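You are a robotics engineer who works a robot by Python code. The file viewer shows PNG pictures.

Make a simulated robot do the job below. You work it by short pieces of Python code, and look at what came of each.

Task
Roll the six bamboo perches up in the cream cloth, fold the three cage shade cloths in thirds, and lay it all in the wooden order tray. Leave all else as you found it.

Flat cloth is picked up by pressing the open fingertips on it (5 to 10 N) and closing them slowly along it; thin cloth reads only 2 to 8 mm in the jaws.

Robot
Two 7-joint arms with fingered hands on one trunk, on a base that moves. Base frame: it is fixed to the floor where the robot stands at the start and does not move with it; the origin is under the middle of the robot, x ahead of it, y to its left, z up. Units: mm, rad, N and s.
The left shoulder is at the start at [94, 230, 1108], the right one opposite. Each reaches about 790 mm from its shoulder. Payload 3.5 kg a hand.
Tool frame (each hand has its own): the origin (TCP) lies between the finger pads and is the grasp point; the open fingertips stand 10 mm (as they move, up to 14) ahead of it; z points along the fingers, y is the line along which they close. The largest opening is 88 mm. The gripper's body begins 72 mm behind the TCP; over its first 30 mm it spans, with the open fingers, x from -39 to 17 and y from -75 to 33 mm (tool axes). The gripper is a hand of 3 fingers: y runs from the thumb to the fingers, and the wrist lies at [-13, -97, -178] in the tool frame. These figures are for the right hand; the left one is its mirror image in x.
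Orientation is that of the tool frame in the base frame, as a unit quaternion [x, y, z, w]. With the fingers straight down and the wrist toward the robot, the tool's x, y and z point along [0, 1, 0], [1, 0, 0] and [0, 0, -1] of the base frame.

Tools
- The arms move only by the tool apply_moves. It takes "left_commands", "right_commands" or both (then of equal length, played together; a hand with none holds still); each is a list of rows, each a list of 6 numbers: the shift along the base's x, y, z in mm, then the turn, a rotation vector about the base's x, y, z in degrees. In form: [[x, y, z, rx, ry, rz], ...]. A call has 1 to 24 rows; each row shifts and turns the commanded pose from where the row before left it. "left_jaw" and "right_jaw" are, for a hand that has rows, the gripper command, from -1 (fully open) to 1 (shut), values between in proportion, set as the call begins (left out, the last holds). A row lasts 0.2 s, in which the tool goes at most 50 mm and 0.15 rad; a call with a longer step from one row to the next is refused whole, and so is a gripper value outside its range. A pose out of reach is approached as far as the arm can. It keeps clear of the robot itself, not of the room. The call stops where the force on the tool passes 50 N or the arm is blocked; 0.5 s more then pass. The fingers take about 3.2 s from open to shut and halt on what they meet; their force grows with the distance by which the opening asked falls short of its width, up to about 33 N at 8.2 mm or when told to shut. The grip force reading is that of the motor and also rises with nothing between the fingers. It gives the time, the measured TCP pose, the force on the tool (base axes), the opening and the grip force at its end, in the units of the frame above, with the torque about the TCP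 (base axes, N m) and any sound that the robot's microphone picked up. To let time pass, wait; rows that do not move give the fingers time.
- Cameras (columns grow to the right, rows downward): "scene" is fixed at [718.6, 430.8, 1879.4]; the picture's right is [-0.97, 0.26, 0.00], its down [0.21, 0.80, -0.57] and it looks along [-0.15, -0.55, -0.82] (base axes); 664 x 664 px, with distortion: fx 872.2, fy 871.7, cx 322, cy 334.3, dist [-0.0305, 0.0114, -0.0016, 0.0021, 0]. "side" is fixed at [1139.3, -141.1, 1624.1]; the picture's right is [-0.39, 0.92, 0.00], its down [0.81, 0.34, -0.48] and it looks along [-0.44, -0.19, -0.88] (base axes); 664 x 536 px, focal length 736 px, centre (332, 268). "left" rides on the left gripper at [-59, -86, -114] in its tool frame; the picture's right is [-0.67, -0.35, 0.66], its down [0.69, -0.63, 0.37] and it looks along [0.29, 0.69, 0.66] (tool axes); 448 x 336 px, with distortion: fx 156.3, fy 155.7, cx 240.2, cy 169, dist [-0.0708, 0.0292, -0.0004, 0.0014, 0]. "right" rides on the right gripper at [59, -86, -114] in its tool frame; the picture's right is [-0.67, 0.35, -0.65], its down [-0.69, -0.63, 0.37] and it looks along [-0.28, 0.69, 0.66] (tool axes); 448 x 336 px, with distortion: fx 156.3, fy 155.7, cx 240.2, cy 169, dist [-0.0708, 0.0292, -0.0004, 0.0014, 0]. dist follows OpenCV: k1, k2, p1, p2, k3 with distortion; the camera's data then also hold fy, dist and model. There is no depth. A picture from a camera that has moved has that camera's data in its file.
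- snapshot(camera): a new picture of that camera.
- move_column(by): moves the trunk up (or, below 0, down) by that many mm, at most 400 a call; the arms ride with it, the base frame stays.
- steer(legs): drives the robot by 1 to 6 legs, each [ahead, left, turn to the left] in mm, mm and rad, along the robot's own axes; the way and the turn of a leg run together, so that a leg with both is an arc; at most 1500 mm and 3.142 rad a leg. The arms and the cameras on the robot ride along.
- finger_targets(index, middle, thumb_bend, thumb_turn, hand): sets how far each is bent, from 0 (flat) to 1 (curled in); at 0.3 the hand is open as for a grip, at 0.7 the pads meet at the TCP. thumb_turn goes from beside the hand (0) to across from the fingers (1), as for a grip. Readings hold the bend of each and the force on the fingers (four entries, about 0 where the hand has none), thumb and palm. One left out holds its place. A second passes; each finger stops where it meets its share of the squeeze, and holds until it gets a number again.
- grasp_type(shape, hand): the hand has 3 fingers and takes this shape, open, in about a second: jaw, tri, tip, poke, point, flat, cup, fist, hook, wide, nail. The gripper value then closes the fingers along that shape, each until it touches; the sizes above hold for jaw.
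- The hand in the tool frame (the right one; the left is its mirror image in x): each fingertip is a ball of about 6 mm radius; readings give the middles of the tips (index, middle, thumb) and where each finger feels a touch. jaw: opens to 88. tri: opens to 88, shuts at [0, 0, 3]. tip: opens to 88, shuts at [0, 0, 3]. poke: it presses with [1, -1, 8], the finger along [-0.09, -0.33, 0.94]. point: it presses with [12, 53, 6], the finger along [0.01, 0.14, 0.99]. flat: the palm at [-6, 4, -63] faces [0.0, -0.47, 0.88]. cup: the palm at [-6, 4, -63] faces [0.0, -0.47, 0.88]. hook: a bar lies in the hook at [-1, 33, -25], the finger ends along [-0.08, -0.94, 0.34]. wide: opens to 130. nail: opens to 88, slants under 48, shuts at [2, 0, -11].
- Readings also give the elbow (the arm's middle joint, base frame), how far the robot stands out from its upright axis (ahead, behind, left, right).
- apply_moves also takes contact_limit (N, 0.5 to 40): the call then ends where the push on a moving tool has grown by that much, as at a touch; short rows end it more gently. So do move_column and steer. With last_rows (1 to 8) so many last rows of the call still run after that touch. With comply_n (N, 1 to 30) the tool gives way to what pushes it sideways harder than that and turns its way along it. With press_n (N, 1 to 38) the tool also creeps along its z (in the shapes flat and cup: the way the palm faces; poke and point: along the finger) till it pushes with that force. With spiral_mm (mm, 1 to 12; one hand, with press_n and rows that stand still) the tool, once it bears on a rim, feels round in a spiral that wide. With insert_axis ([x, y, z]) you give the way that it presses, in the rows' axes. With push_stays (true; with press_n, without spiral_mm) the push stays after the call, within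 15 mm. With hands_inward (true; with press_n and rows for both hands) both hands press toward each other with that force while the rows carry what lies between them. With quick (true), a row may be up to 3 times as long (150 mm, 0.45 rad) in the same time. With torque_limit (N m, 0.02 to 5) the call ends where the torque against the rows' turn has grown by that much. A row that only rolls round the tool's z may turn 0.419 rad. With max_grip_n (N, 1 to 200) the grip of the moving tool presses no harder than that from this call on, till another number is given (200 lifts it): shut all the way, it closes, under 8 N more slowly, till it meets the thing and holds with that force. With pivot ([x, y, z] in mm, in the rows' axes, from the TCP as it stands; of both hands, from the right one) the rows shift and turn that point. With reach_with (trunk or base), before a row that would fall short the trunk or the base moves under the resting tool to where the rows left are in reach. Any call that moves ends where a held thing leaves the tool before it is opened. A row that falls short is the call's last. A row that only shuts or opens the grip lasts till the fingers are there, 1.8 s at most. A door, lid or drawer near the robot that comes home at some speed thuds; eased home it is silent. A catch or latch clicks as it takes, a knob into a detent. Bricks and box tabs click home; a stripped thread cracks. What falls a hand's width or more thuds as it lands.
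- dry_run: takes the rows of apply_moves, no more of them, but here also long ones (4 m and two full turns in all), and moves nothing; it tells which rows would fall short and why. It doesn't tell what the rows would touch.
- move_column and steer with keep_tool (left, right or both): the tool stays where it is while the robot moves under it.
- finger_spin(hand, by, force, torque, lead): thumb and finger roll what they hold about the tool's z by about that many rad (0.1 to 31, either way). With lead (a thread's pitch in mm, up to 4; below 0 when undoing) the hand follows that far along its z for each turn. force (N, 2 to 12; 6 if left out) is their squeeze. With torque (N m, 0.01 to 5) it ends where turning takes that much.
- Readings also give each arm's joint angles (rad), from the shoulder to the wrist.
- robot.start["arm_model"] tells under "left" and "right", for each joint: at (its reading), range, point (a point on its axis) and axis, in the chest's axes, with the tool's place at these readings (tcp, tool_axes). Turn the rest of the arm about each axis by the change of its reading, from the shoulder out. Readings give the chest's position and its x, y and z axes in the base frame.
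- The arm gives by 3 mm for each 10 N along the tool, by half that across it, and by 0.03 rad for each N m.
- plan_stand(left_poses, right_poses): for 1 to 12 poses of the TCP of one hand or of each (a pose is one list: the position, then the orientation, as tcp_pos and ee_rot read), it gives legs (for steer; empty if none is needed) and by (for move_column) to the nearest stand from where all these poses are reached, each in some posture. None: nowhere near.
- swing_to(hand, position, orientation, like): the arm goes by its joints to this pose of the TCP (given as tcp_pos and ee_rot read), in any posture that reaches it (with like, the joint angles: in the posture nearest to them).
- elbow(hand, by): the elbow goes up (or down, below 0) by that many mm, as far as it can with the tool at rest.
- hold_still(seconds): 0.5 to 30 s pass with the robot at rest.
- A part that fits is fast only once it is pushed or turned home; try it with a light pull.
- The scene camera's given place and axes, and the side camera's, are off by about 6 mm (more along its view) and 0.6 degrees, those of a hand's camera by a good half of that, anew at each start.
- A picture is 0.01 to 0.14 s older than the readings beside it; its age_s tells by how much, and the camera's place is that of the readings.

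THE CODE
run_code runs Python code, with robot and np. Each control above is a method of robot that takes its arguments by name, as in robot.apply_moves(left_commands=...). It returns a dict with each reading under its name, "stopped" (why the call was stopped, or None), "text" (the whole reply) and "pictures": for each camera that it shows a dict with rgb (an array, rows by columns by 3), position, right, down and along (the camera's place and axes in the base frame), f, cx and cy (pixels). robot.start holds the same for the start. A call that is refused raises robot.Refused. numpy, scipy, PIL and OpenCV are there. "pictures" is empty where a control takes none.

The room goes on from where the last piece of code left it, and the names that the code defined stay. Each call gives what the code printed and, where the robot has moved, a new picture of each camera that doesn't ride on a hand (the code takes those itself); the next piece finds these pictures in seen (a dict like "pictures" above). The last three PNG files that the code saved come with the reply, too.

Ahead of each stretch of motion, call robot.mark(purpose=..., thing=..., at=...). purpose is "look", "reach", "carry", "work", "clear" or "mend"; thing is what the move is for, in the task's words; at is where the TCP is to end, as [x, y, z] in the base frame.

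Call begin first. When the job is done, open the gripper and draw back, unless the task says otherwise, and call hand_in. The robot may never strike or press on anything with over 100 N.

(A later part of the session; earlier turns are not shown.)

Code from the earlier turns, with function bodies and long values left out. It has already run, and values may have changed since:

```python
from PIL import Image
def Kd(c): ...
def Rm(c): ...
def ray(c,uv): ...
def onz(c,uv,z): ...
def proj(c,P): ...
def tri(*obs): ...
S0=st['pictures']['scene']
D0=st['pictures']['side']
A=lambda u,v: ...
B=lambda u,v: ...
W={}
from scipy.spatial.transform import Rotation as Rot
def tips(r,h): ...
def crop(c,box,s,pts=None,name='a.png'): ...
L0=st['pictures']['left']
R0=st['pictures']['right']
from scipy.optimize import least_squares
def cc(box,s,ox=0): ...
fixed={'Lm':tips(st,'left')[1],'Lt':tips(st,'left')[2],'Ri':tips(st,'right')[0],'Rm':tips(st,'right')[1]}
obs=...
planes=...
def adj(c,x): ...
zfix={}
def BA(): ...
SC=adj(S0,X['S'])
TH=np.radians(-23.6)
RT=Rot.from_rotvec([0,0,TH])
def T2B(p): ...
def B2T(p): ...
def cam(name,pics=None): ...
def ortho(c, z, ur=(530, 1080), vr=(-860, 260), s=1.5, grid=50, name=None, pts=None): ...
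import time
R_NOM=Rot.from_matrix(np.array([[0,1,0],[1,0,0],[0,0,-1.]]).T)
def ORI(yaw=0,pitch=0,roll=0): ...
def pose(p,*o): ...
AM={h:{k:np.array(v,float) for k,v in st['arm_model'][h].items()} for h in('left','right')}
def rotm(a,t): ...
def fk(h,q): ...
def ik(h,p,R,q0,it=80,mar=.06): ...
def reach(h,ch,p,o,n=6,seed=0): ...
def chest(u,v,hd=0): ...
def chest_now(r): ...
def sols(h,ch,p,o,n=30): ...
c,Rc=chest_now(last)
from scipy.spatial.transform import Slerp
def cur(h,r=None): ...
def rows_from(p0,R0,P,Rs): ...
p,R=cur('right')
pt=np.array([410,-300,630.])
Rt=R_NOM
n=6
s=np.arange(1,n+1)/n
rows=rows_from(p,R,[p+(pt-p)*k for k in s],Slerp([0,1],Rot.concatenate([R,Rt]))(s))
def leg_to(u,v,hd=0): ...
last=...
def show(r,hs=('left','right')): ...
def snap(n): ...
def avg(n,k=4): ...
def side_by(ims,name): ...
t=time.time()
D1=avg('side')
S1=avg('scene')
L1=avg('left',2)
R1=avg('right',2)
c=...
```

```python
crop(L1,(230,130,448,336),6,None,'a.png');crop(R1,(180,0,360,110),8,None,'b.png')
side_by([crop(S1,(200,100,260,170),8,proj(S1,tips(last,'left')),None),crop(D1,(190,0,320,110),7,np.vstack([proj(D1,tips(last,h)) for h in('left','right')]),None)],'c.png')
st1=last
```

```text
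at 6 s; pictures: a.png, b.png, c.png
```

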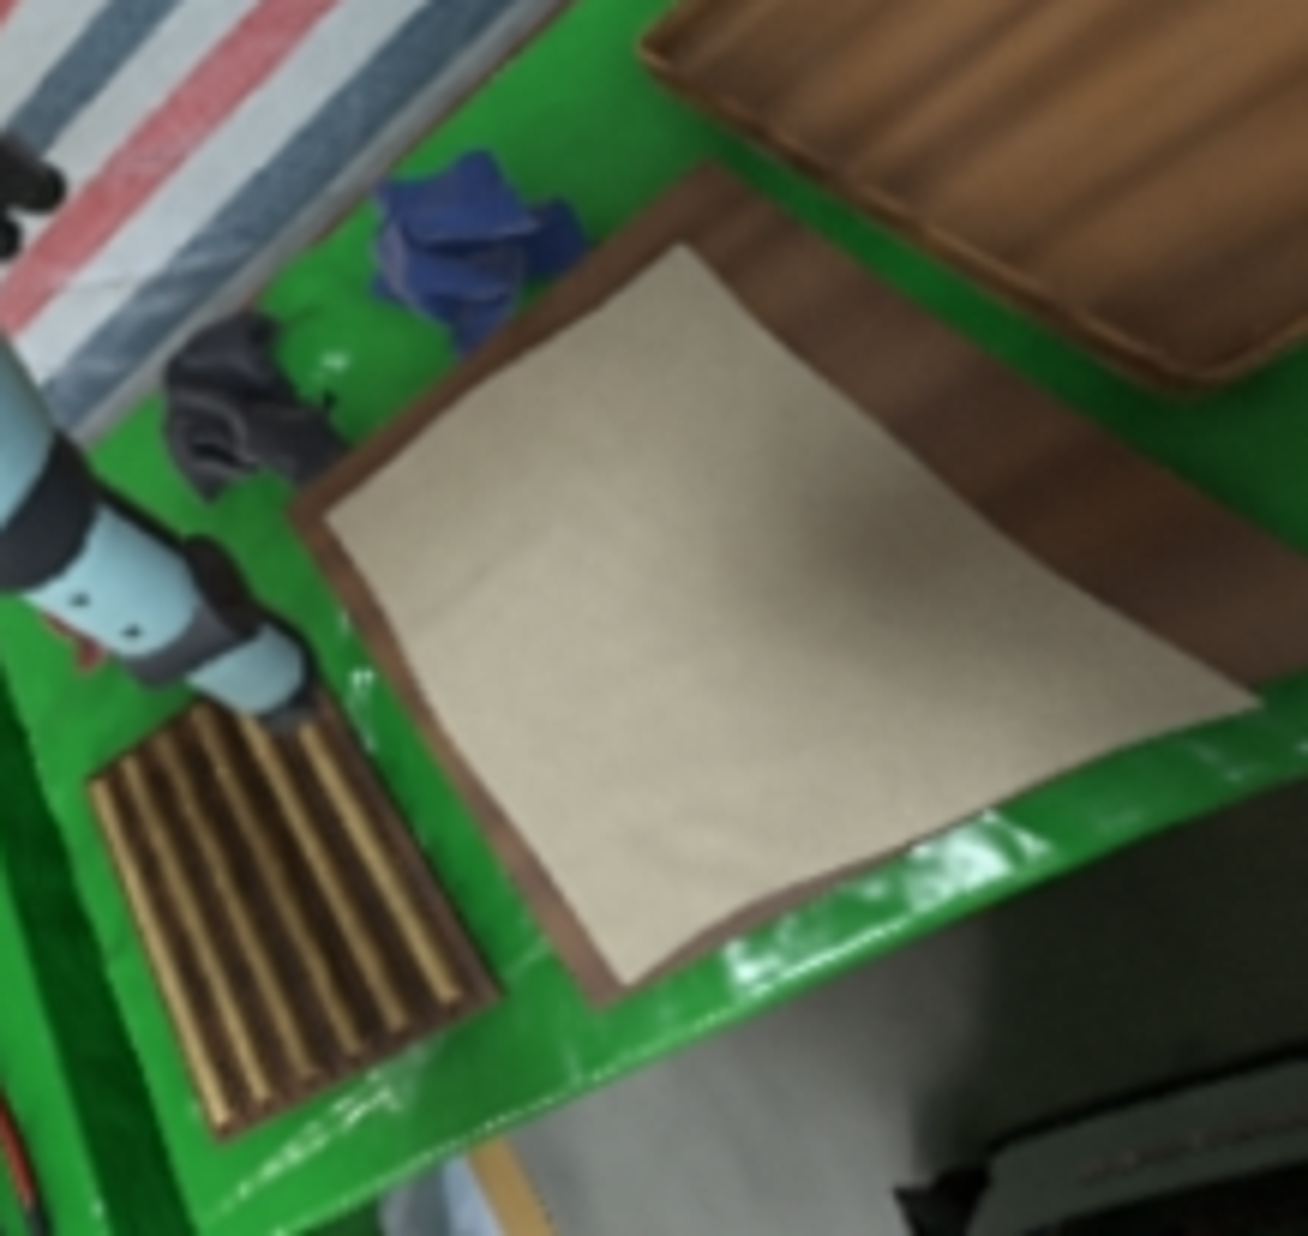

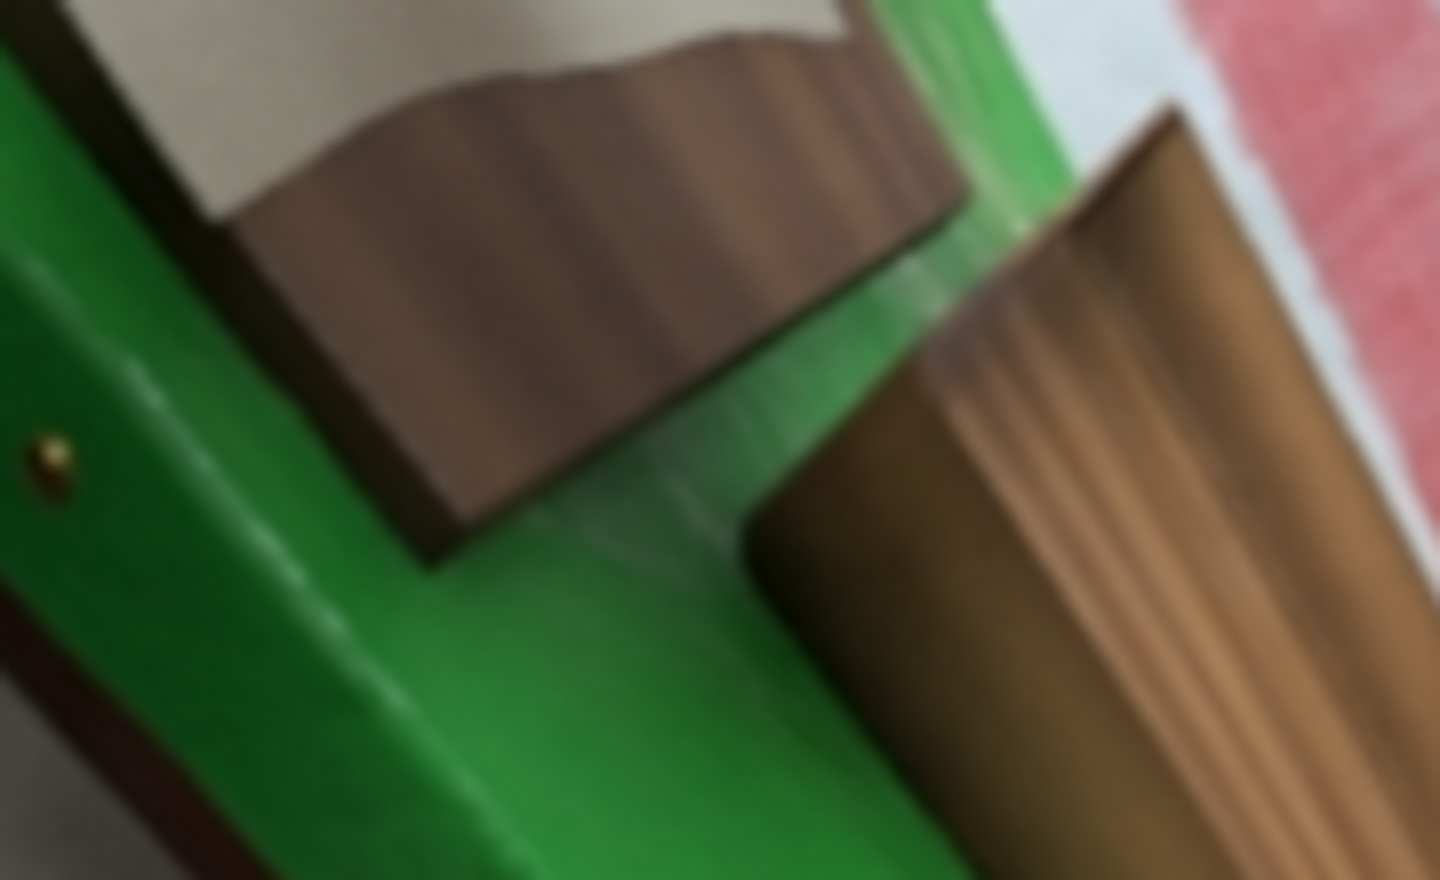

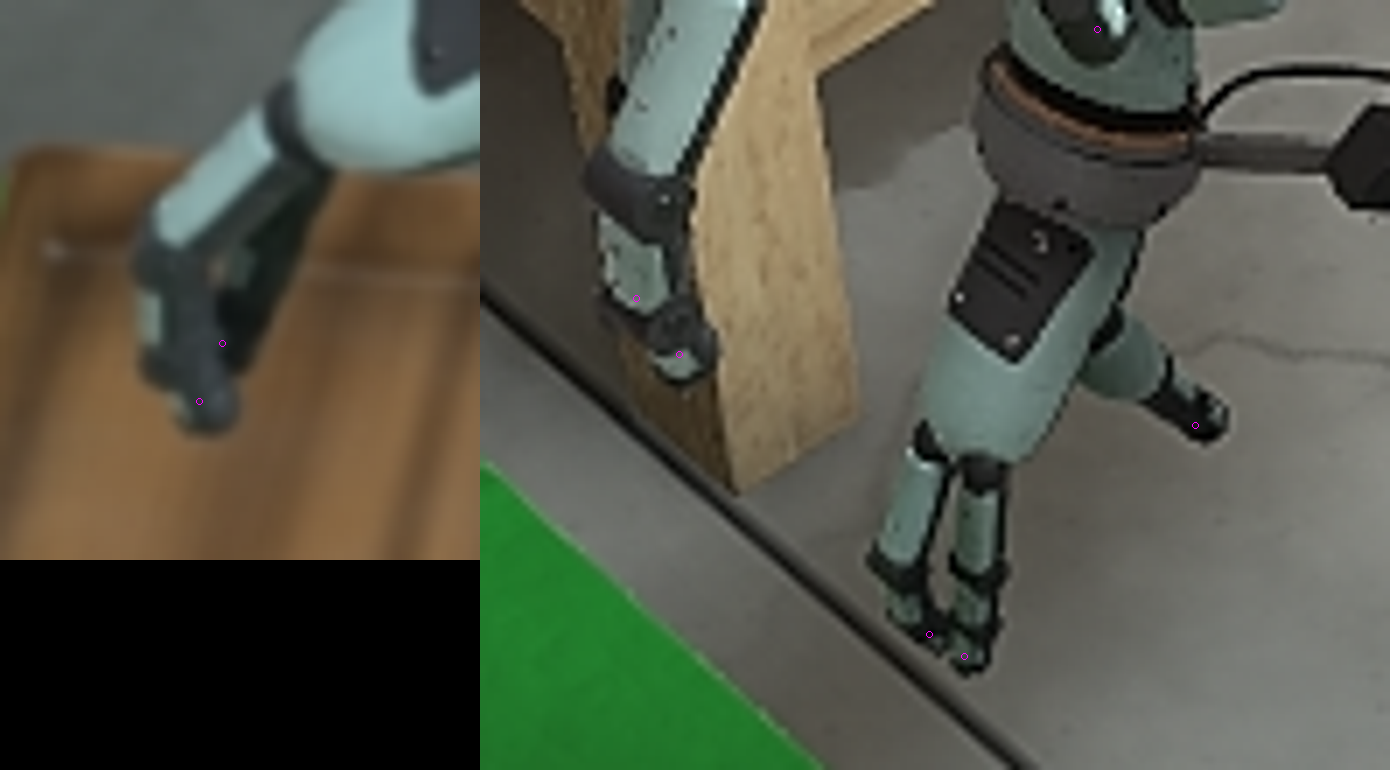

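```python
def adjc(c,x):
    c=dict(c);M=Rm(c);c['position']=np.array(c['position'])+M.T@x[:3]
    c['right'],c['down'],c['along']=Rot.from_rotvec(x[3:6]).as_matrix()@M;return c
views={'S':('S',S0),'D':('D',D0),'L0':('L',L0),'R0':('R',R0),'L1':('L',L1),'R1':('R',R1)}
f1=cc((230,130),6);f2=cc((180,0),8);f3=cc((200,100),8);f4=cc((190,0),7,480)
for k,p in {'cl1':(682,240),'cl2':(1267,703),'cl3':(627,989),'cl4':(321,515),'bd1':(708,160),'bd3':(603,1010),'bd4':(284,511),'rk2':(504,994),'rk3':(223,1146),'rk4':(85,780)}.items(): obs.append(('L1',k,f1(*p),.6))
for k,p in {'cl2':(212,225),'cl1':(858,42),'bd2':(467,522),'bd1':(972,188)}.items(): obs.append(('R1',k,f2(*p),.7))
fixed.update({'Lm1':tips(st1,'left')[1],'Ri1':tips(st1,'right')[0],'Rt1':tips(st1,'right')[2]})
obs+=[('S','Lm1',f3(204,405),1),('D','Lm1',f4(684,352),1),('D','Ri1',f4(968,655),1),('D','Rt1',f4(1207,420),1)]
def BA():
    cn=['S','D','L','R'];pn=list(W)
    def f(x,v=False):
        C={k:(adj if g in'SD' else adjc)(c,x[6*cn.index(g):6*cn.index(g)+6]) for k,(g,c) in views.items()}
        P=dict(zip(pn,x[24:].reshape(-1,3)));P.update(fixed)
        r=[]
        for i,k in enumerate(cn):
            s=1 if k in'SD' else .55
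            r+=list(x[6*i:6*i+3]/(5*s))+list(x[6*i+3:6*i+6]/(.008*s))
        for c,k,uv,s in obs:
            e=proj(C[c],P[k])[0]-uv;r+=list(e/s)
            if v and np.linalg.norm(e)>2*s: print('res',c,k,e)
        for pl in planes:
            z=np.array([P[k][2] for k in pl]); r+=list((z-z.mean())/(.7 if pl[0][0]!='t' else 3))
        for k,z in zfix.items(): r.append((P[k][2]-z)/.5)
        return np.array(r)
    x0=np.r_[np.zeros(24),np.array([W[k] for k in pn]).ravel()]
    s=least_squares(f,x0,loss='soft_l1',x_scale='jac');x=s.x;f(x,True)
    print('cost',s.cost,len(s.fun))
    X={k:x[6*i:6*i+6] for i,k in enumerate(cn)}
    for k in cn: print(k,X[k][:3],np.degrees(X[k][3:]).round(2).tolist())
    W.update(dict(zip(pn,x[24:].reshape(-1,3))))
    return X
X=BA()
def cam(name,pics=None):
    c=(pics or seen)[name];k={'scene':'S','side':'D','left':'L','right':'R'}[name]
    return (adj if k in'SD' else adjc)(c,X[k])
SC=adj(S0,X['S']);DC=adj(D0,X['D'])
for k in W: print(k,B2T(W[k]))
print('board bottom',B2T(onz(adjc(R1,X['R']),f2(428,572),W['bd2'][2]-10)))
```

```text
cost 26.247616222416458 223
S [-2.4 -5.8  3. ] [0.28, 0.02, -0.37]
D [1.9 1.  4.2] [0.37, -0.31, 0.47]
L [-0.4  3.9 -3.1] [0.62, -0.32, -0.19]
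R [-1.4  1.9 -4.4] [0.21, -0.05, 0.04]
cl1 [ 863.1 -388.9  483.4]
cl2 [ 582.3 -384.6  483.4]
cl3 [ 590.1 -101.4  483.8]
cl4 [ 871.4 -104.7  483.7]
bd1 [ 895.5 -435.8  481.2]
bd2 [ 587.5 -436.5  481.3]
bd3 [587.5 -80.3 480.6]
bd4 [893.8 -79.2 480.9]
rk1 [825.8 -41.4 478.8]
rk2 [608.1 -39.4 478.8]
rk3 [610.5 172.1 478. ]
rk4 [826.3 171.3 478.8]
p1a [816.7 -19.3 491.6]
p1b [617.5 -17.3 491.5]
p6a [817.7 151.8 491.5]
p6b [619.2 153.5 491.5]
tr2 [ 680.6 -800.8  514.2]
tr3 [ 670.2 -472.2  513.3]
tr4 [ 964.5 -461.   514.4]
tb2 [ 561.4 -835.2  459.9]
tb3 [562.3 214.  459.6]
red [1046.9  118.6  482.5]
red2 [894.5 136.3 475.1]
blue [1047.7 -282.2  475.9]
blue2 [ 984.  -223.7  475.9]
board bottom [ 586.4 -436.9  471.3]
at 6 s; pictures: none, as the robot has not moved
```

```python
from scipy.interpolate import PchipInterpolator
from scipy.ndimage import gaussian_filter1d
def now(h,r=None):
    r=r or last
    return np.r_[B2T(r[h+'_tcp_pos']),(RT.inv()*Rot.from_quat(r[h+'_ee_rot'])*R_NOM.inv()).as_euler('ZYX',degrees=True)]
def full(w,prev):
    w=list(w)+[None]*(6-len(w));return np.array([prev[i] if w[i] is None else w[i] for i in range(6)],float)
def plan(way,step=40,rstep=7,n=None,ease=True):
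    # way: {hand:[waypoints (u,v,z,yaw,pitch,roll)]}; same number of waypoints for both hands
    Wp={}
    for h,ws in way.items():
        a=[now(h)]
        for w in ws:a.append(full(w,a[-1]))
        Wp[h]=np.array(a)
    d=np.max([np.maximum(np.linalg.norm(np.diff(a[:,:3],axis=0),axis=1)/step,np.linalg.norm(np.diff(a[:,3:],axis=0),axis=1)/rstep) for a in Wp.values()],axis=0)+1e-3
    t=np.r_[0,np.cumsum(d)];N=n or max(1,int(np.ceil(t[-1]*(1.15 if ease else 1))))
    while True:
        s=np.arange(1,N+1)/N
        if ease and N>3:
            w=np.ones(N);w[0]=.55;w[-1]=.35;w[-2]=.75;s=np.cumsum(w)/w.sum()
        out={}
        for h,a in Wp.items():
            Q=PchipInterpolator(t,a)(s*t[-1]);out[h]=rows_from(*cur(h),T2B(Q[:,:3]),[ORI(*q[3:]) for q in Q])
        if all(np.linalg.norm(r[:3])<49.5 and np.linalg.norm(r[3:])<8.5 for o in out.values() for r in o):return out
        N+=1
JAW=lambda w:float(np.clip(1-2*w/88,-1,1))
def go(L=None,R=None,lw=None,rw=None,step=40,rstep=7,n=None,hold=0,ease=True,dry=False,quiet=False,**kw):
    global last
    way={h:w for h,w in(('left',L),('right',R)) if w is not None}
    rows=plan(way,step,rstep,n,ease)
    for h in rows: rows[h]+=[[0]*6]*hold
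    N=len(next(iter(rows.values())))
    if dry:
        print(N,robot.dry_run(**{h+'_commands':r[:24] for h,r in rows.items()})['text']);return
    for i in range(0,N,24):
        a={h+'_commands':r[i:i+24] for h,r in rows.items()}
        if lw is not None:a['left_jaw']=JAW(lw)
        if rw is not None:a['right_jaw']=JAW(rw)
        last=robot.apply_moves(**a,**kw)
        if last['stopped'] or 'short' in last['text']:break
    if not quiet or last['stopped'] or 'short' in last['text']: show(last,tuple(way))
    return not(last['stopped'] or 'short' in last['text'])
def mark(purpose,thing,p): robot.mark(purpose=purpose,thing=thing,at=[float(x) for x in T2B(p[:3])])
PV=[-19.3+34.1*i for i in range(6)];PU=718
s=sols('left',chest_now(last),(PU,PV[0],640),(-90.6,),12);print(s)
mark('reach','bamboo perch',(PU,PV[0],490))
last=robot.swing_to(hand='left',position=list(T2B((PU,PV[0],650))),orientation=list(ORI(-90.6).as_quat()),like=[0.8,0.8,-0.4,2.0,1.7,-1.8,-0.5]);show(last)
print(last['left_joint angles'])
if not last['stopped']:
    go(L=[(PU,PV[0],520,-90.6,0,0)],lw=23,n=10)
    print(last['left_fingertips'],last['left_joint angles'])
    L2=snap('left');crop(L2,(0,0,448,336),3,proj(L2,T2B([(u,v,486) for v in PV for u in(618,718,818)])),'a.png')
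```

```text
{1: (np.float64(0.5136861373284276), array([ 0.9,  1.3, -0.4,  2. , -1.8,  1.5,  1.9])), -1: (np.float64(0.5188162514899421), array([ 0.8,  1.1, -0.2,  2. ,  2.2, -1.7, -0.3]))}
L T [718.3 -19.2 649.8] ypr [-90.5   0.    0.2] F [ 0.9  1.4 -0.9] w 87.9 g 0.0 ff [0.0, 0.0, 0.0, 0.0, 0.0, 0.0]
R T [ 455.3 -532.4  477.6] ypr [-0.  12.7  0.1] F [ 2.2 -0.7 -1.3] w 87.6 g 0.1 ff [0.0, 0.0, 0.0, 0.0, 0.0, 0.0]
t 10.9
[0.836, 1.084, -0.195, 2.012, 2.173, -1.733, -0.262]
L T [717.5 -19.7 520. ] ypr [-90.6  -0.2  -0.2] F [-0.2  1.2 -0.9] w 22.4 g 0.1 ff [0.1, 0.0, 0.0, 0.0, 0.0, 0.0]
t 13.4
[[-4.7, 16.1, 3.6], [9.8, 18.7, 3.6], [0.2, -18.3, 3.0]] [0.677, 0.841, -0.239, 1.813, 1.89, -1.66, -0.559]
at 13 s; pictures: scene, side, a.png
```

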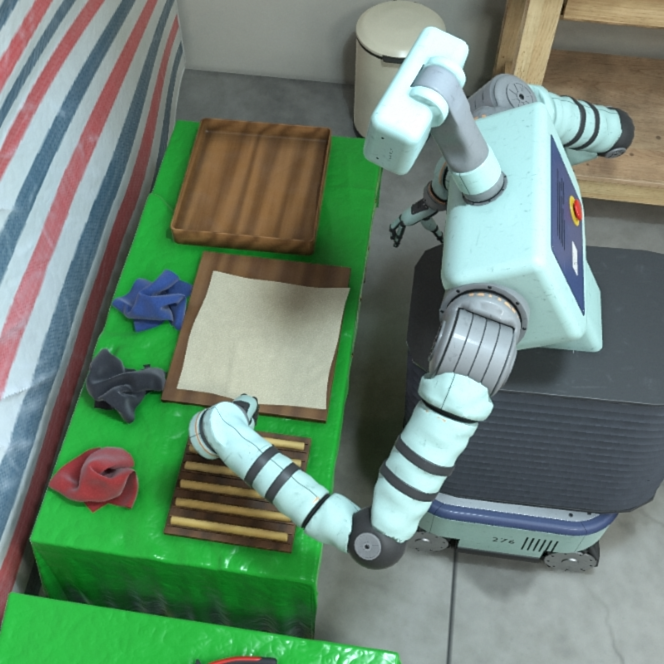

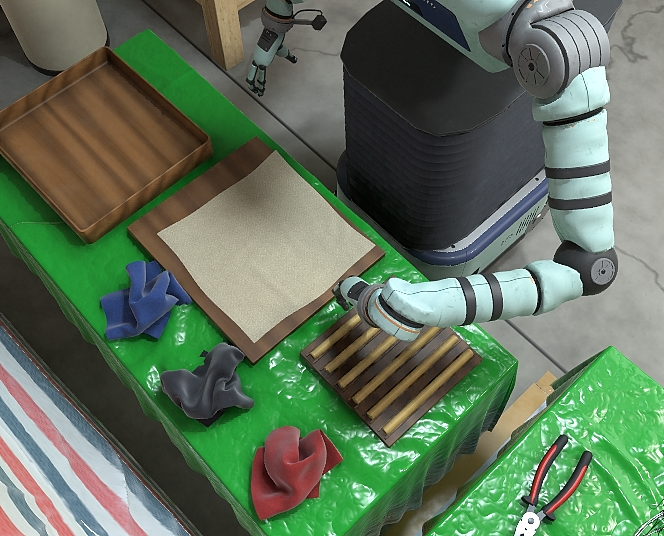

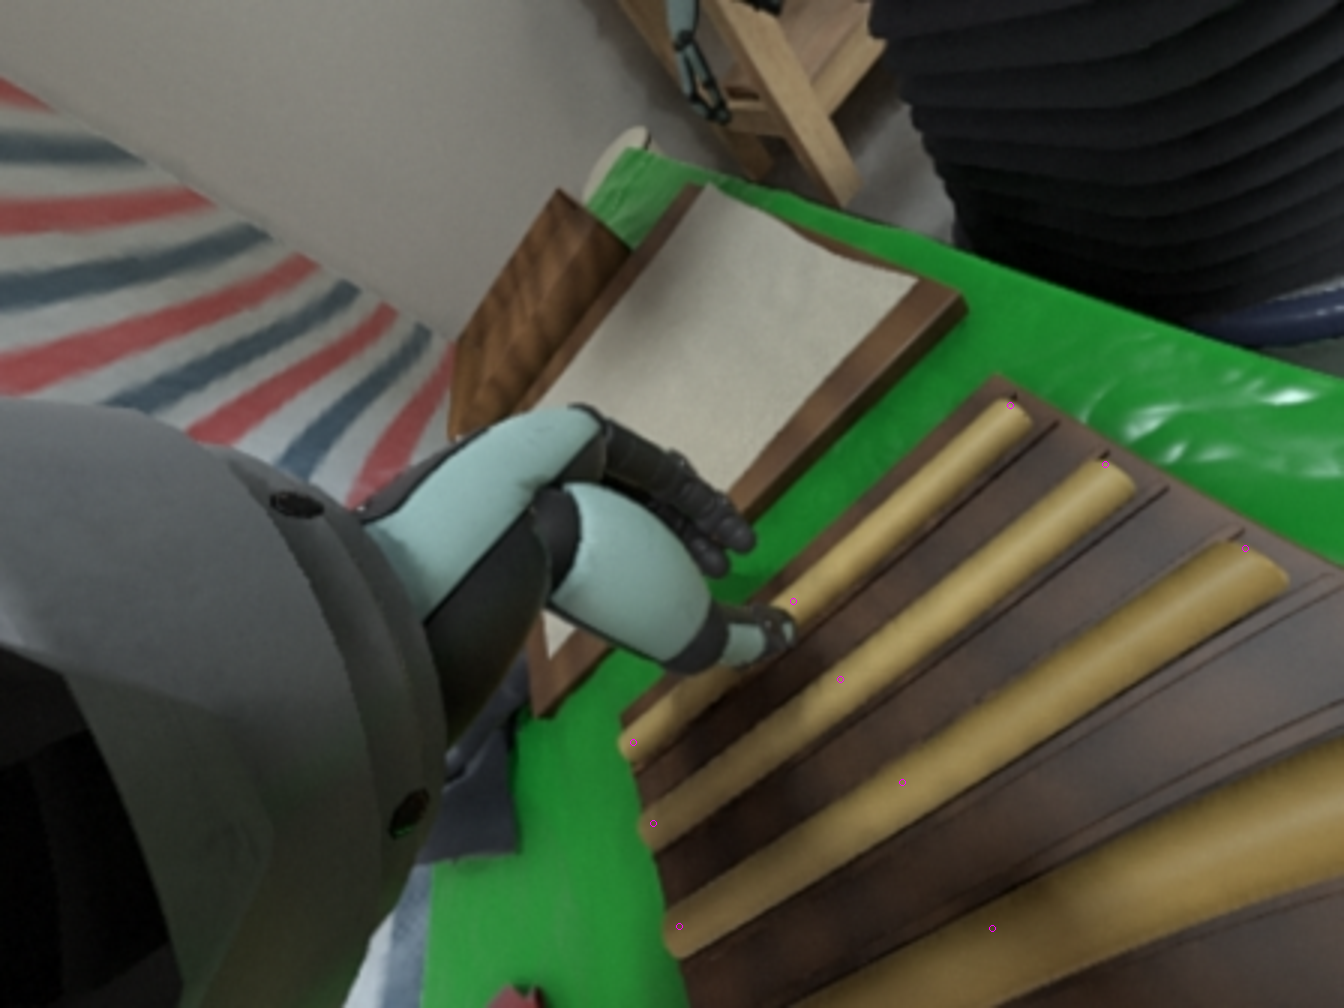

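```python
go(L=[(PU,PV[0],494,-90.6,0,0)],step=14)
go(L=[(PU,PV[0],485,-90.6,0,0)],step=2,ease=False,contact_limit=5)
r=robot.hold_still(seconds=.5);last=r;show(r,['left']);print(last['left_fingertips'])
```

```text
L T [718.2 -19.1 494. ] ypr [-90.6  -0.2  -0.2] F [-0.3  2.1  0. ] w 22.4 g 0.0 ff [0.0, 0.0, 0.1, 0.0, 0.0, 0.0]
t 14.4
STOPPED: stopped in row 3 (left hand): the force on the tool changed by as much as was asked; the commanded pose now lies on the row's line, as far along as the tool got
L T [718.4 -19.5 493.3] ypr [-90.5   0.1   0.1] F [-0.2 -0.8  1.6] w 22.4 g 0.0 ff [1.4, 0.7, 0.0, 0.0, 0.1, 0.1]
t 15.6
L T [718.3 -19.6 493.8] ypr [-90.5   0.    0.1] F [-0.3 -0.7  2.5] w 21.0 g 0.1 ff [3.5, 0.0, 0.0, 0.0, 0.1, 0.1]
t 16.1
[[-4.8, 17.1, 3.8], [9.6, 17.8, 2.9], [0.2, -18.3, 3.0]]
at 16 s; pictures: scene, side
```

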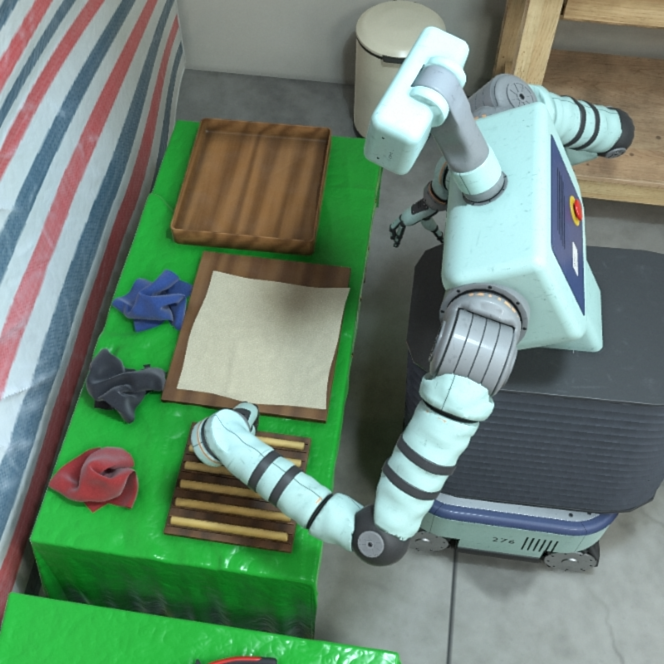

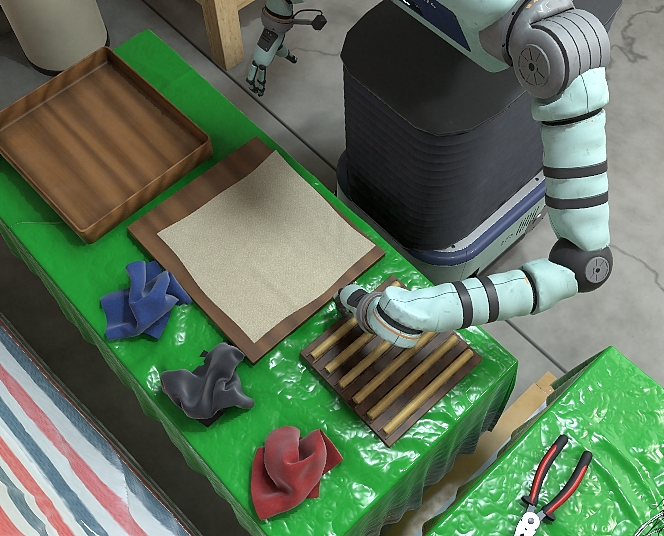

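```python
print(last['text'])
L3=avg('left',2);crop(L3,(170,110,370,270),7,proj(L3,np.vstack([tips(last,'left'),T2B([(u,v,486) for v in PV[:3] for u in(618,668,718,768,818)])])),'a.png')
R3=avg('right',2);crop(R3,(100,0,330,110),6,proj(R3,np.vstack([tips(last,'left'),list(W.values())])),'b.png')
```

```text
clock: 16.1
left_tcp_pos: [650.4, -305.5, 493.8]
left_ee_rot: [0.978, -0.209, 0.001, 0.0]
left_force: [-0.5, -0.5, 2.5]
left_mean force: [-0.46, -0.57, 2.31]
left_torque: [0.09, 0.17, -0.1]
left_gripper_width: 21.0
left_grip_force: 0.1
left_shape: jaw
left_bend: [0.6, 0.59, 0.6, 1.0]
left_finger forces: [3.5, 0.0, 0.0, 0.0, 0.1, 0.1]
left_fingertips: [[-4.8, 17.1, 3.8], [9.6, 17.8, 2.9], [0.2, -18.3, 3.0]]
left_touch: [[-8.2, 18.1, 9.6], -, -]
left_joint angles: [0.661, 0.796, -0.251, 1.752, 1.834, -1.627, -0.635]
left_elbow: [507.0, -8.0, 668.0]
right_tcp_pos: [203.9, -670.2, 477.6]
right_ee_rot: [0.832, 0.544, -0.06, -0.093]
right_force: [-0.3, -1.9, 0.1]
right_mean force: [0.15, -1.93, 0.48]
right_torque: [0.1, -0.15, -0.15]
right_gripper_width: 87.6
right_grip_force: 0.1
right_shape: jaw
right_bend: [0.3, 0.3, 0.3, 0.97]
right_finger forces: [0.0, 0.0, 0.0, 0.1, 0.1, 0.1]
right_fingertips: [[5.8, 49.3, 0.9], [-9.2, 50.9, 2.6], [0.0, -49.7, 1.2]]
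right_joint angles: [-0.536, 0.534, 0.0, 2.512, 0.553, -1.168, 0.668]
right_elbow: [-128.0, -617.0, 749.0]
trunk travel left (down, up): [-17.0, 438.0]
robot x, y, heading: [98.3, -298.2, -0.416]
stands out: [580.0, 260.0, 500.0, 460.0]
chest position: [207.2, -343.2, 905.1]
chest axes: [[0.8021, -0.3528, -0.4818], [0.4026, 0.9154, 0.0001], [0.441, -0.1941, 0.8763]]
at 16 s; pictures: a.png, b.png
```

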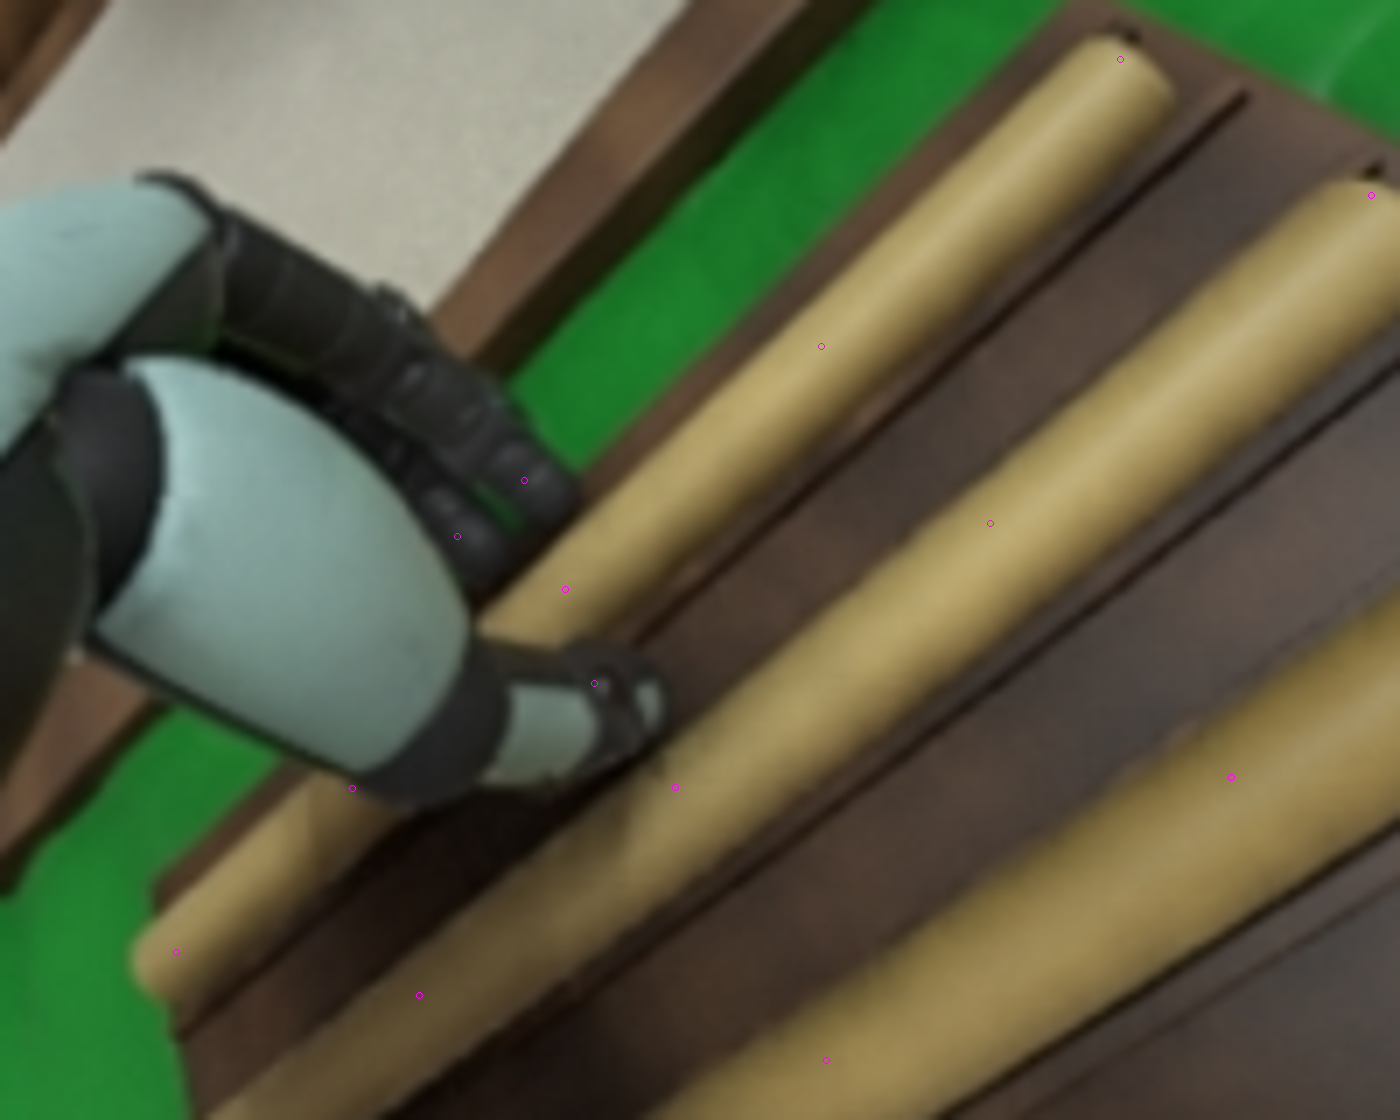

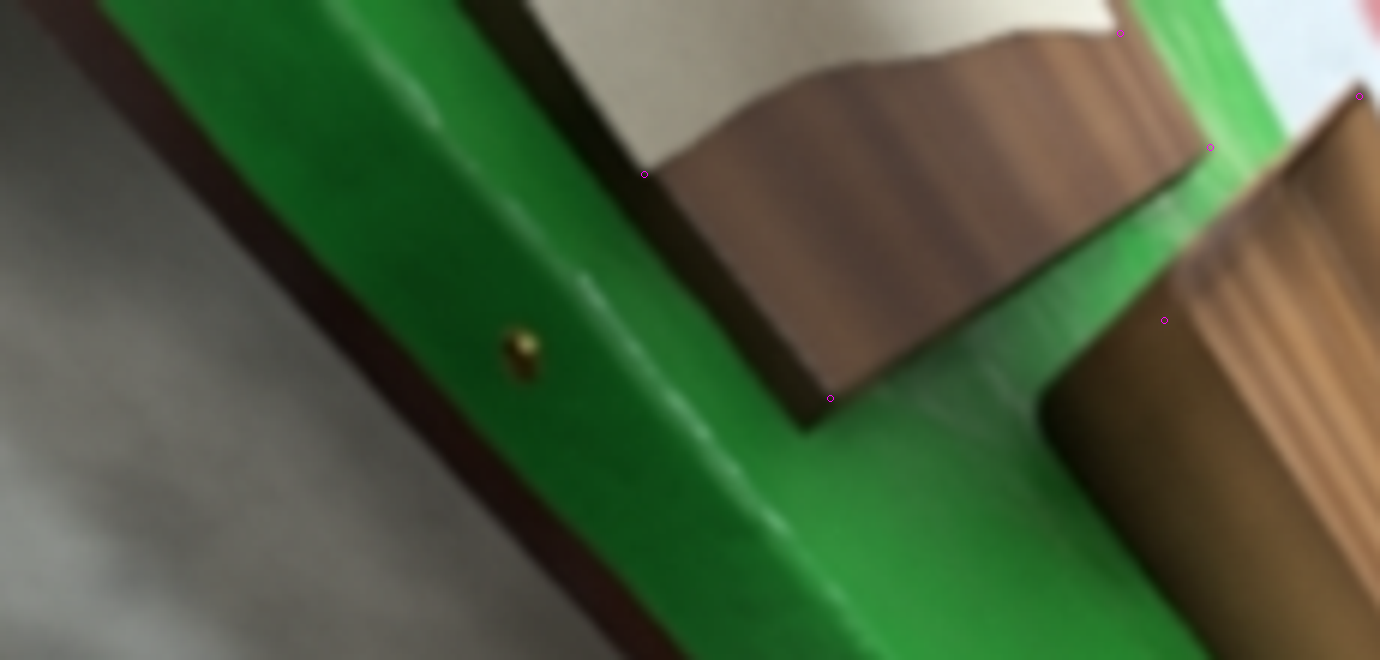

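```python
go(L=[(PU,PV[0],494.3,-90.6,0,0)],lw=0,n=1,hold=5,max_grip_n=8)
print(last['left_fingertips'],last.get('left_touch'))
mark('carry','bamboo perch',(718,-243,498))
go(L=[(PU,PV[0],530,-90.6,0,0)],step=12)
print(last['left_fingertips'],last.get('left_touch'))
L4=avg('left',2);crop(L4,(130,60,400,300),5,None,'a.png')
```

```text
L T [717.8 -19.4 495. ] ypr [-90.5   0.    0.2] F [ 0.6 -2.6  4.2] w 10.1 g 7.9 ff [6.5, 2.1, 0.1, 0.1, 6.9, 0.0]
t 17.5
[[-5.4, 9.8, 4.2], [9.3, 10.8, 3.1], [-0.4, -11.3, 1.9]] [[-4.8, 7.9, 5.1], [8.9, 9.3, 7.1], [0.1, -7.3, 3.7]]
L T [718.5 -18.9 528.4] ypr [-90.6   0.1  -0.2] F [ 0.1 -0.6 -1.3] w 10.4 g 8.2 ff [5.4, 1.6, 0.0, 0.0, 6.9, 0.0]
t 18.9
[[-3.1, 9.8, 4.7], [9.3, 10.8, 3.1], [-0.4, -11.3, 1.9]] [[-4.4, 6.5, 4.1], [9.7, 7.0, 3.6], [0.3, -7.4, 3.0]]
at 19 s; pictures: scene, side, a.png
```

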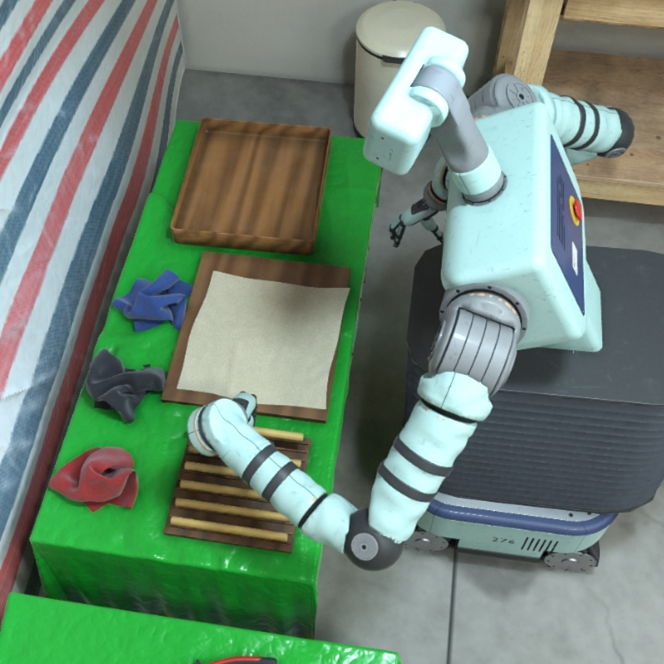

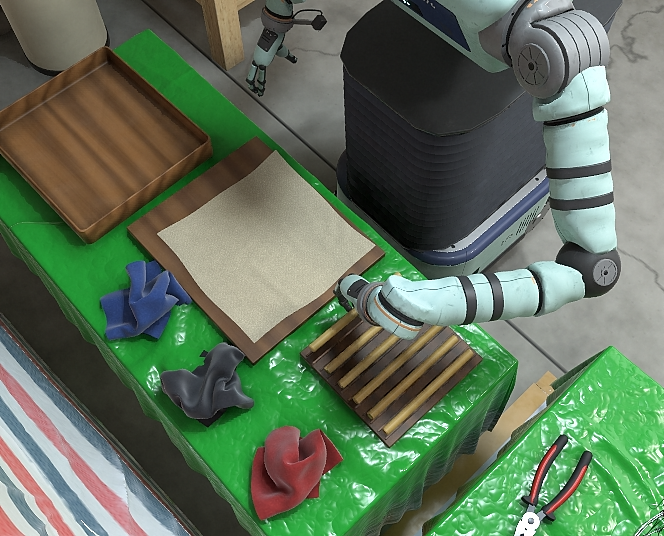

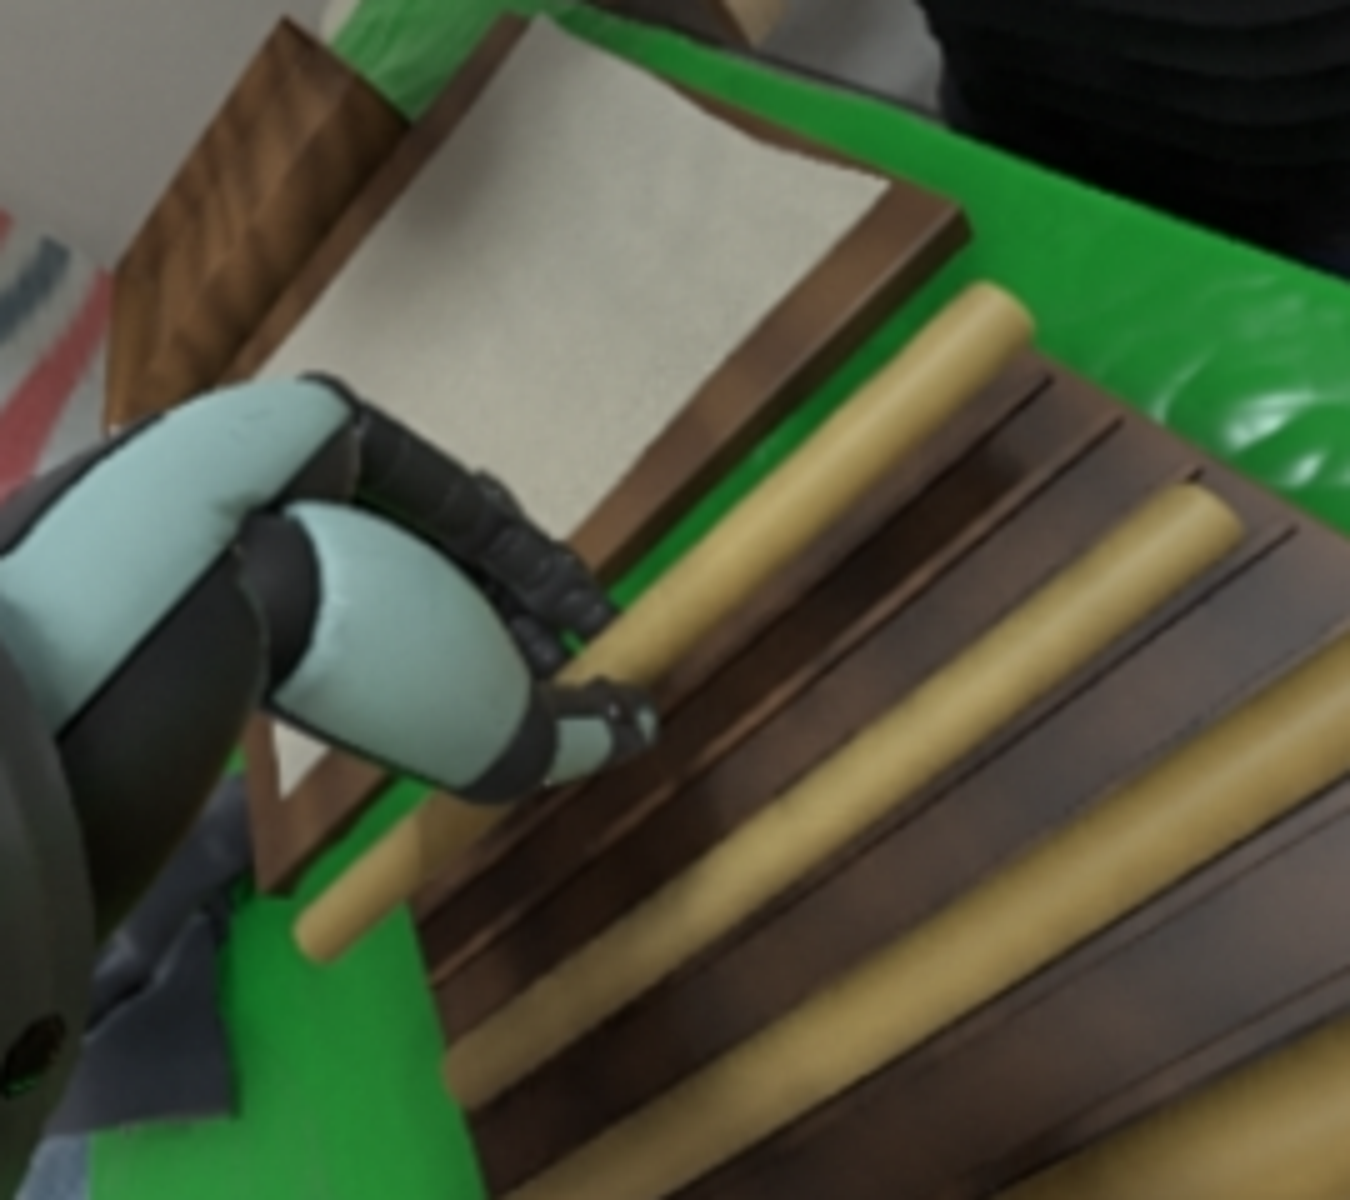

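```python
def raw(n): return robot.snapshot(camera=n)['pictures'][n]
views['L4']=('L',raw('left'));f5=cc((130,60),5)
for k,p in {'bd3':(963,204),'cl3':(890,180),'cl4':(282,802),'cl2':(541,12)}.items(): obs.append(('L4',k,f5(*p),.6))
zfix={'rk1':482.7,'rk2':482.7}
X=BA();SC=adj(S0,X['S']);DC=adj(D0,X['D'])
for k in W: print(k,B2T(W[k]))
SA=adj(dict(S0,rgb=S1['rgb']),X['S']);DA=adj(dict(D0,rgb=D1['rgb']),X['D'])
for c in(SA,DA):
    im=np.array(ortho(c,490,(680,760),(-60,190),4,grid=0)).astype(float).mean(0)
    y=im[:,1];v=190-(np.arange(len(y))+.5)/4;m=y>(np.percentile(y,85)+np.percentile(y,25))/2-4;m&=im[:,0]>im[:,1]
    e=np.where(np.diff(m.astype(int)))[0];print(v[e])
go(L=[(718,-120,545,-55),(733,-243,512,0,0,0)],dry=True)
```

```text
cost 30.809699524651208 233
S [-3.9 -4.2  3.6] [0.21, -0.11, -0.35]
D [2.7 2.4 6.2] [0.34, -0.34, 0.51]
L [-2.7  1.2 -3.7] [0.67, -0.26, -0.27]
R [-0.3 -0.3 -5.5] [0.14, -0.14, 0.05]
cl1 [ 864.7 -387.6  486.2]
cl2 [ 584.  -383.5  485.7]
cl3 [ 591.9 -100.1  486.5]
cl4 [ 873.2 -103.1  486.8]
bd1 [ 897.1 -434.5  483.9]
bd2 [ 589.2 -435.3  483.7]
bd3 [588.8 -78.8 483.2]
bd4 [895.2 -77.9 483.5]
rk1 [827.2 -39.7 482.6]
rk2 [609.7 -37.9 482.6]
rk3 [612.1 173.4 481.6]
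rk4 [827.6 172.7 482.4]
p1a [818.  -18.  494.4]
p1b [619.1 -15.9 494.4]
p6a [818.9 153.  494.4]
p6b [620.7 154.6 494.3]
tr2 [ 682.4 -799.2  516.8]
tr3 [ 671.8 -470.7  515.8]
tr4 [ 965.9 -459.5  517. ]
tb2 [ 563.4 -833.4  462.6]
tb3 [563.9 215.1 462.3]
red [1048.   120.   486.2]
red2 [895.8 137.6 478.4]
blue [1049.  -280.5  479.4]
blue2 [ 985.4 -222.   479.3]
[160.4 145.4 125.1 111.9  90.9  78.4  55.6  43.4  22.4   9.4 -12.1 -25.6]
[173.9 163.6 159.9 145.9 124.9 112.6  90.6  79.9  55.6  46.1  22.4   9.9 -11.9 -24.9]
15 every row is in reach
left fingertips at the last pose, as now bent (base frame): [[582.0, -523.0, 508.0], [588.0, -512.0, 509.0], [565.0, -511.0, 510.0]]
at 19 s; pictures: scene, side
```

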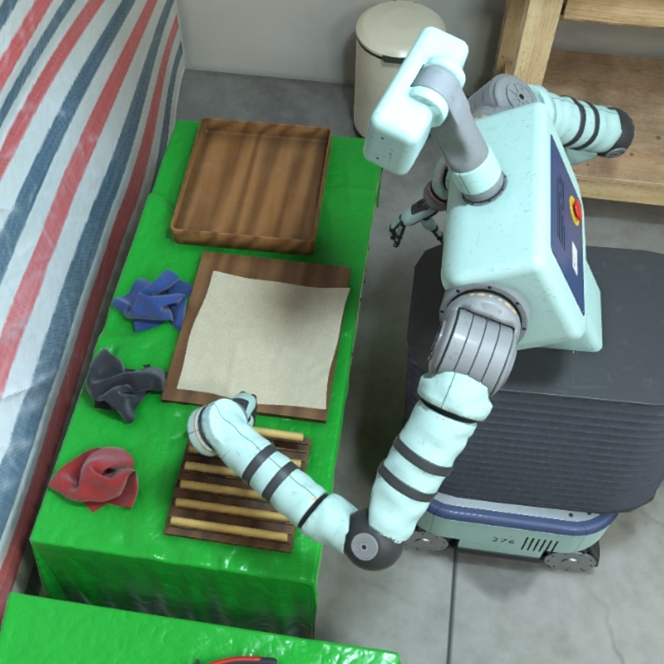

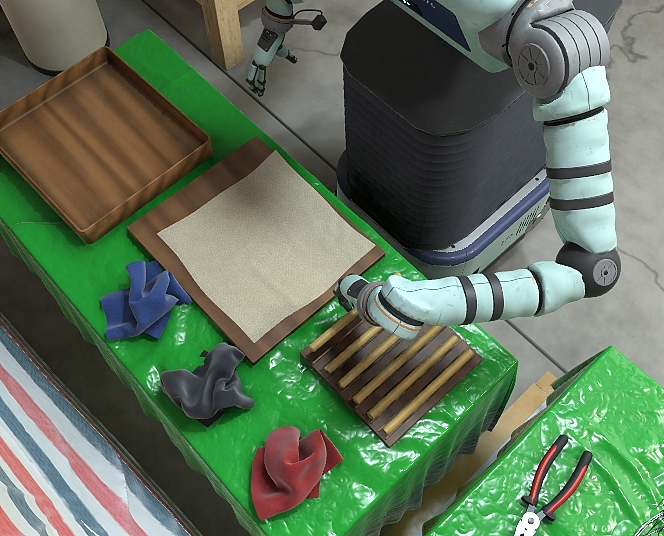

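```python
CV=-240
mark('carry','bamboo perch',(733,CV,498))
go(L=[(720,-120,548,-55),(733,CV,515,-1,0,0)])
L5=snap('left')
go(L=[(733,CV,501,-1,0,0)],step=8,quiet=True)
go(L=[(733,CV,495,-1,0,0)],step=1.5,ease=False,contact_limit=5)
print(last['left_fingertips'],last.get('left_touch'))
D=avg('side',2);S=avg('scene',2)
side_by([ortho(c,494,(560,900),(-440,-70),2.2) for c in(S,D)],'a.png')
crop(snap('left'),(100,30,448,336),3.5,None,'b.png')
```

```text
L T [ 732.7 -239.4  514.7] ypr [-1.3  0.2 -0.3] F [-1.  -2.2  0.6] w 9.8 g 7.9 ff [6.1, 1.7, 0.0, 0.0, 7.4, 0.0]
t 23.1
L T [ 733.5 -240.2  496. ] ypr [-0.8  0.3 -0.2] F [-0.2 -0.7  0.5] w 9.8 g 8.0 ff [6.2, 1.8, 0.1, 0.0, 7.7, 0.0]
t 24.9
[[-5.1, 10.2, 3.7], [9.3, 10.8, 3.1], [-0.4, -11.3, 1.9]] [[-4.5, 5.7, 4.2], [9.9, 6.8, 2.9], [-0.2, -7.3, 2.7]]
at 25 s; pictures: scene, side, a.png, b.png
```

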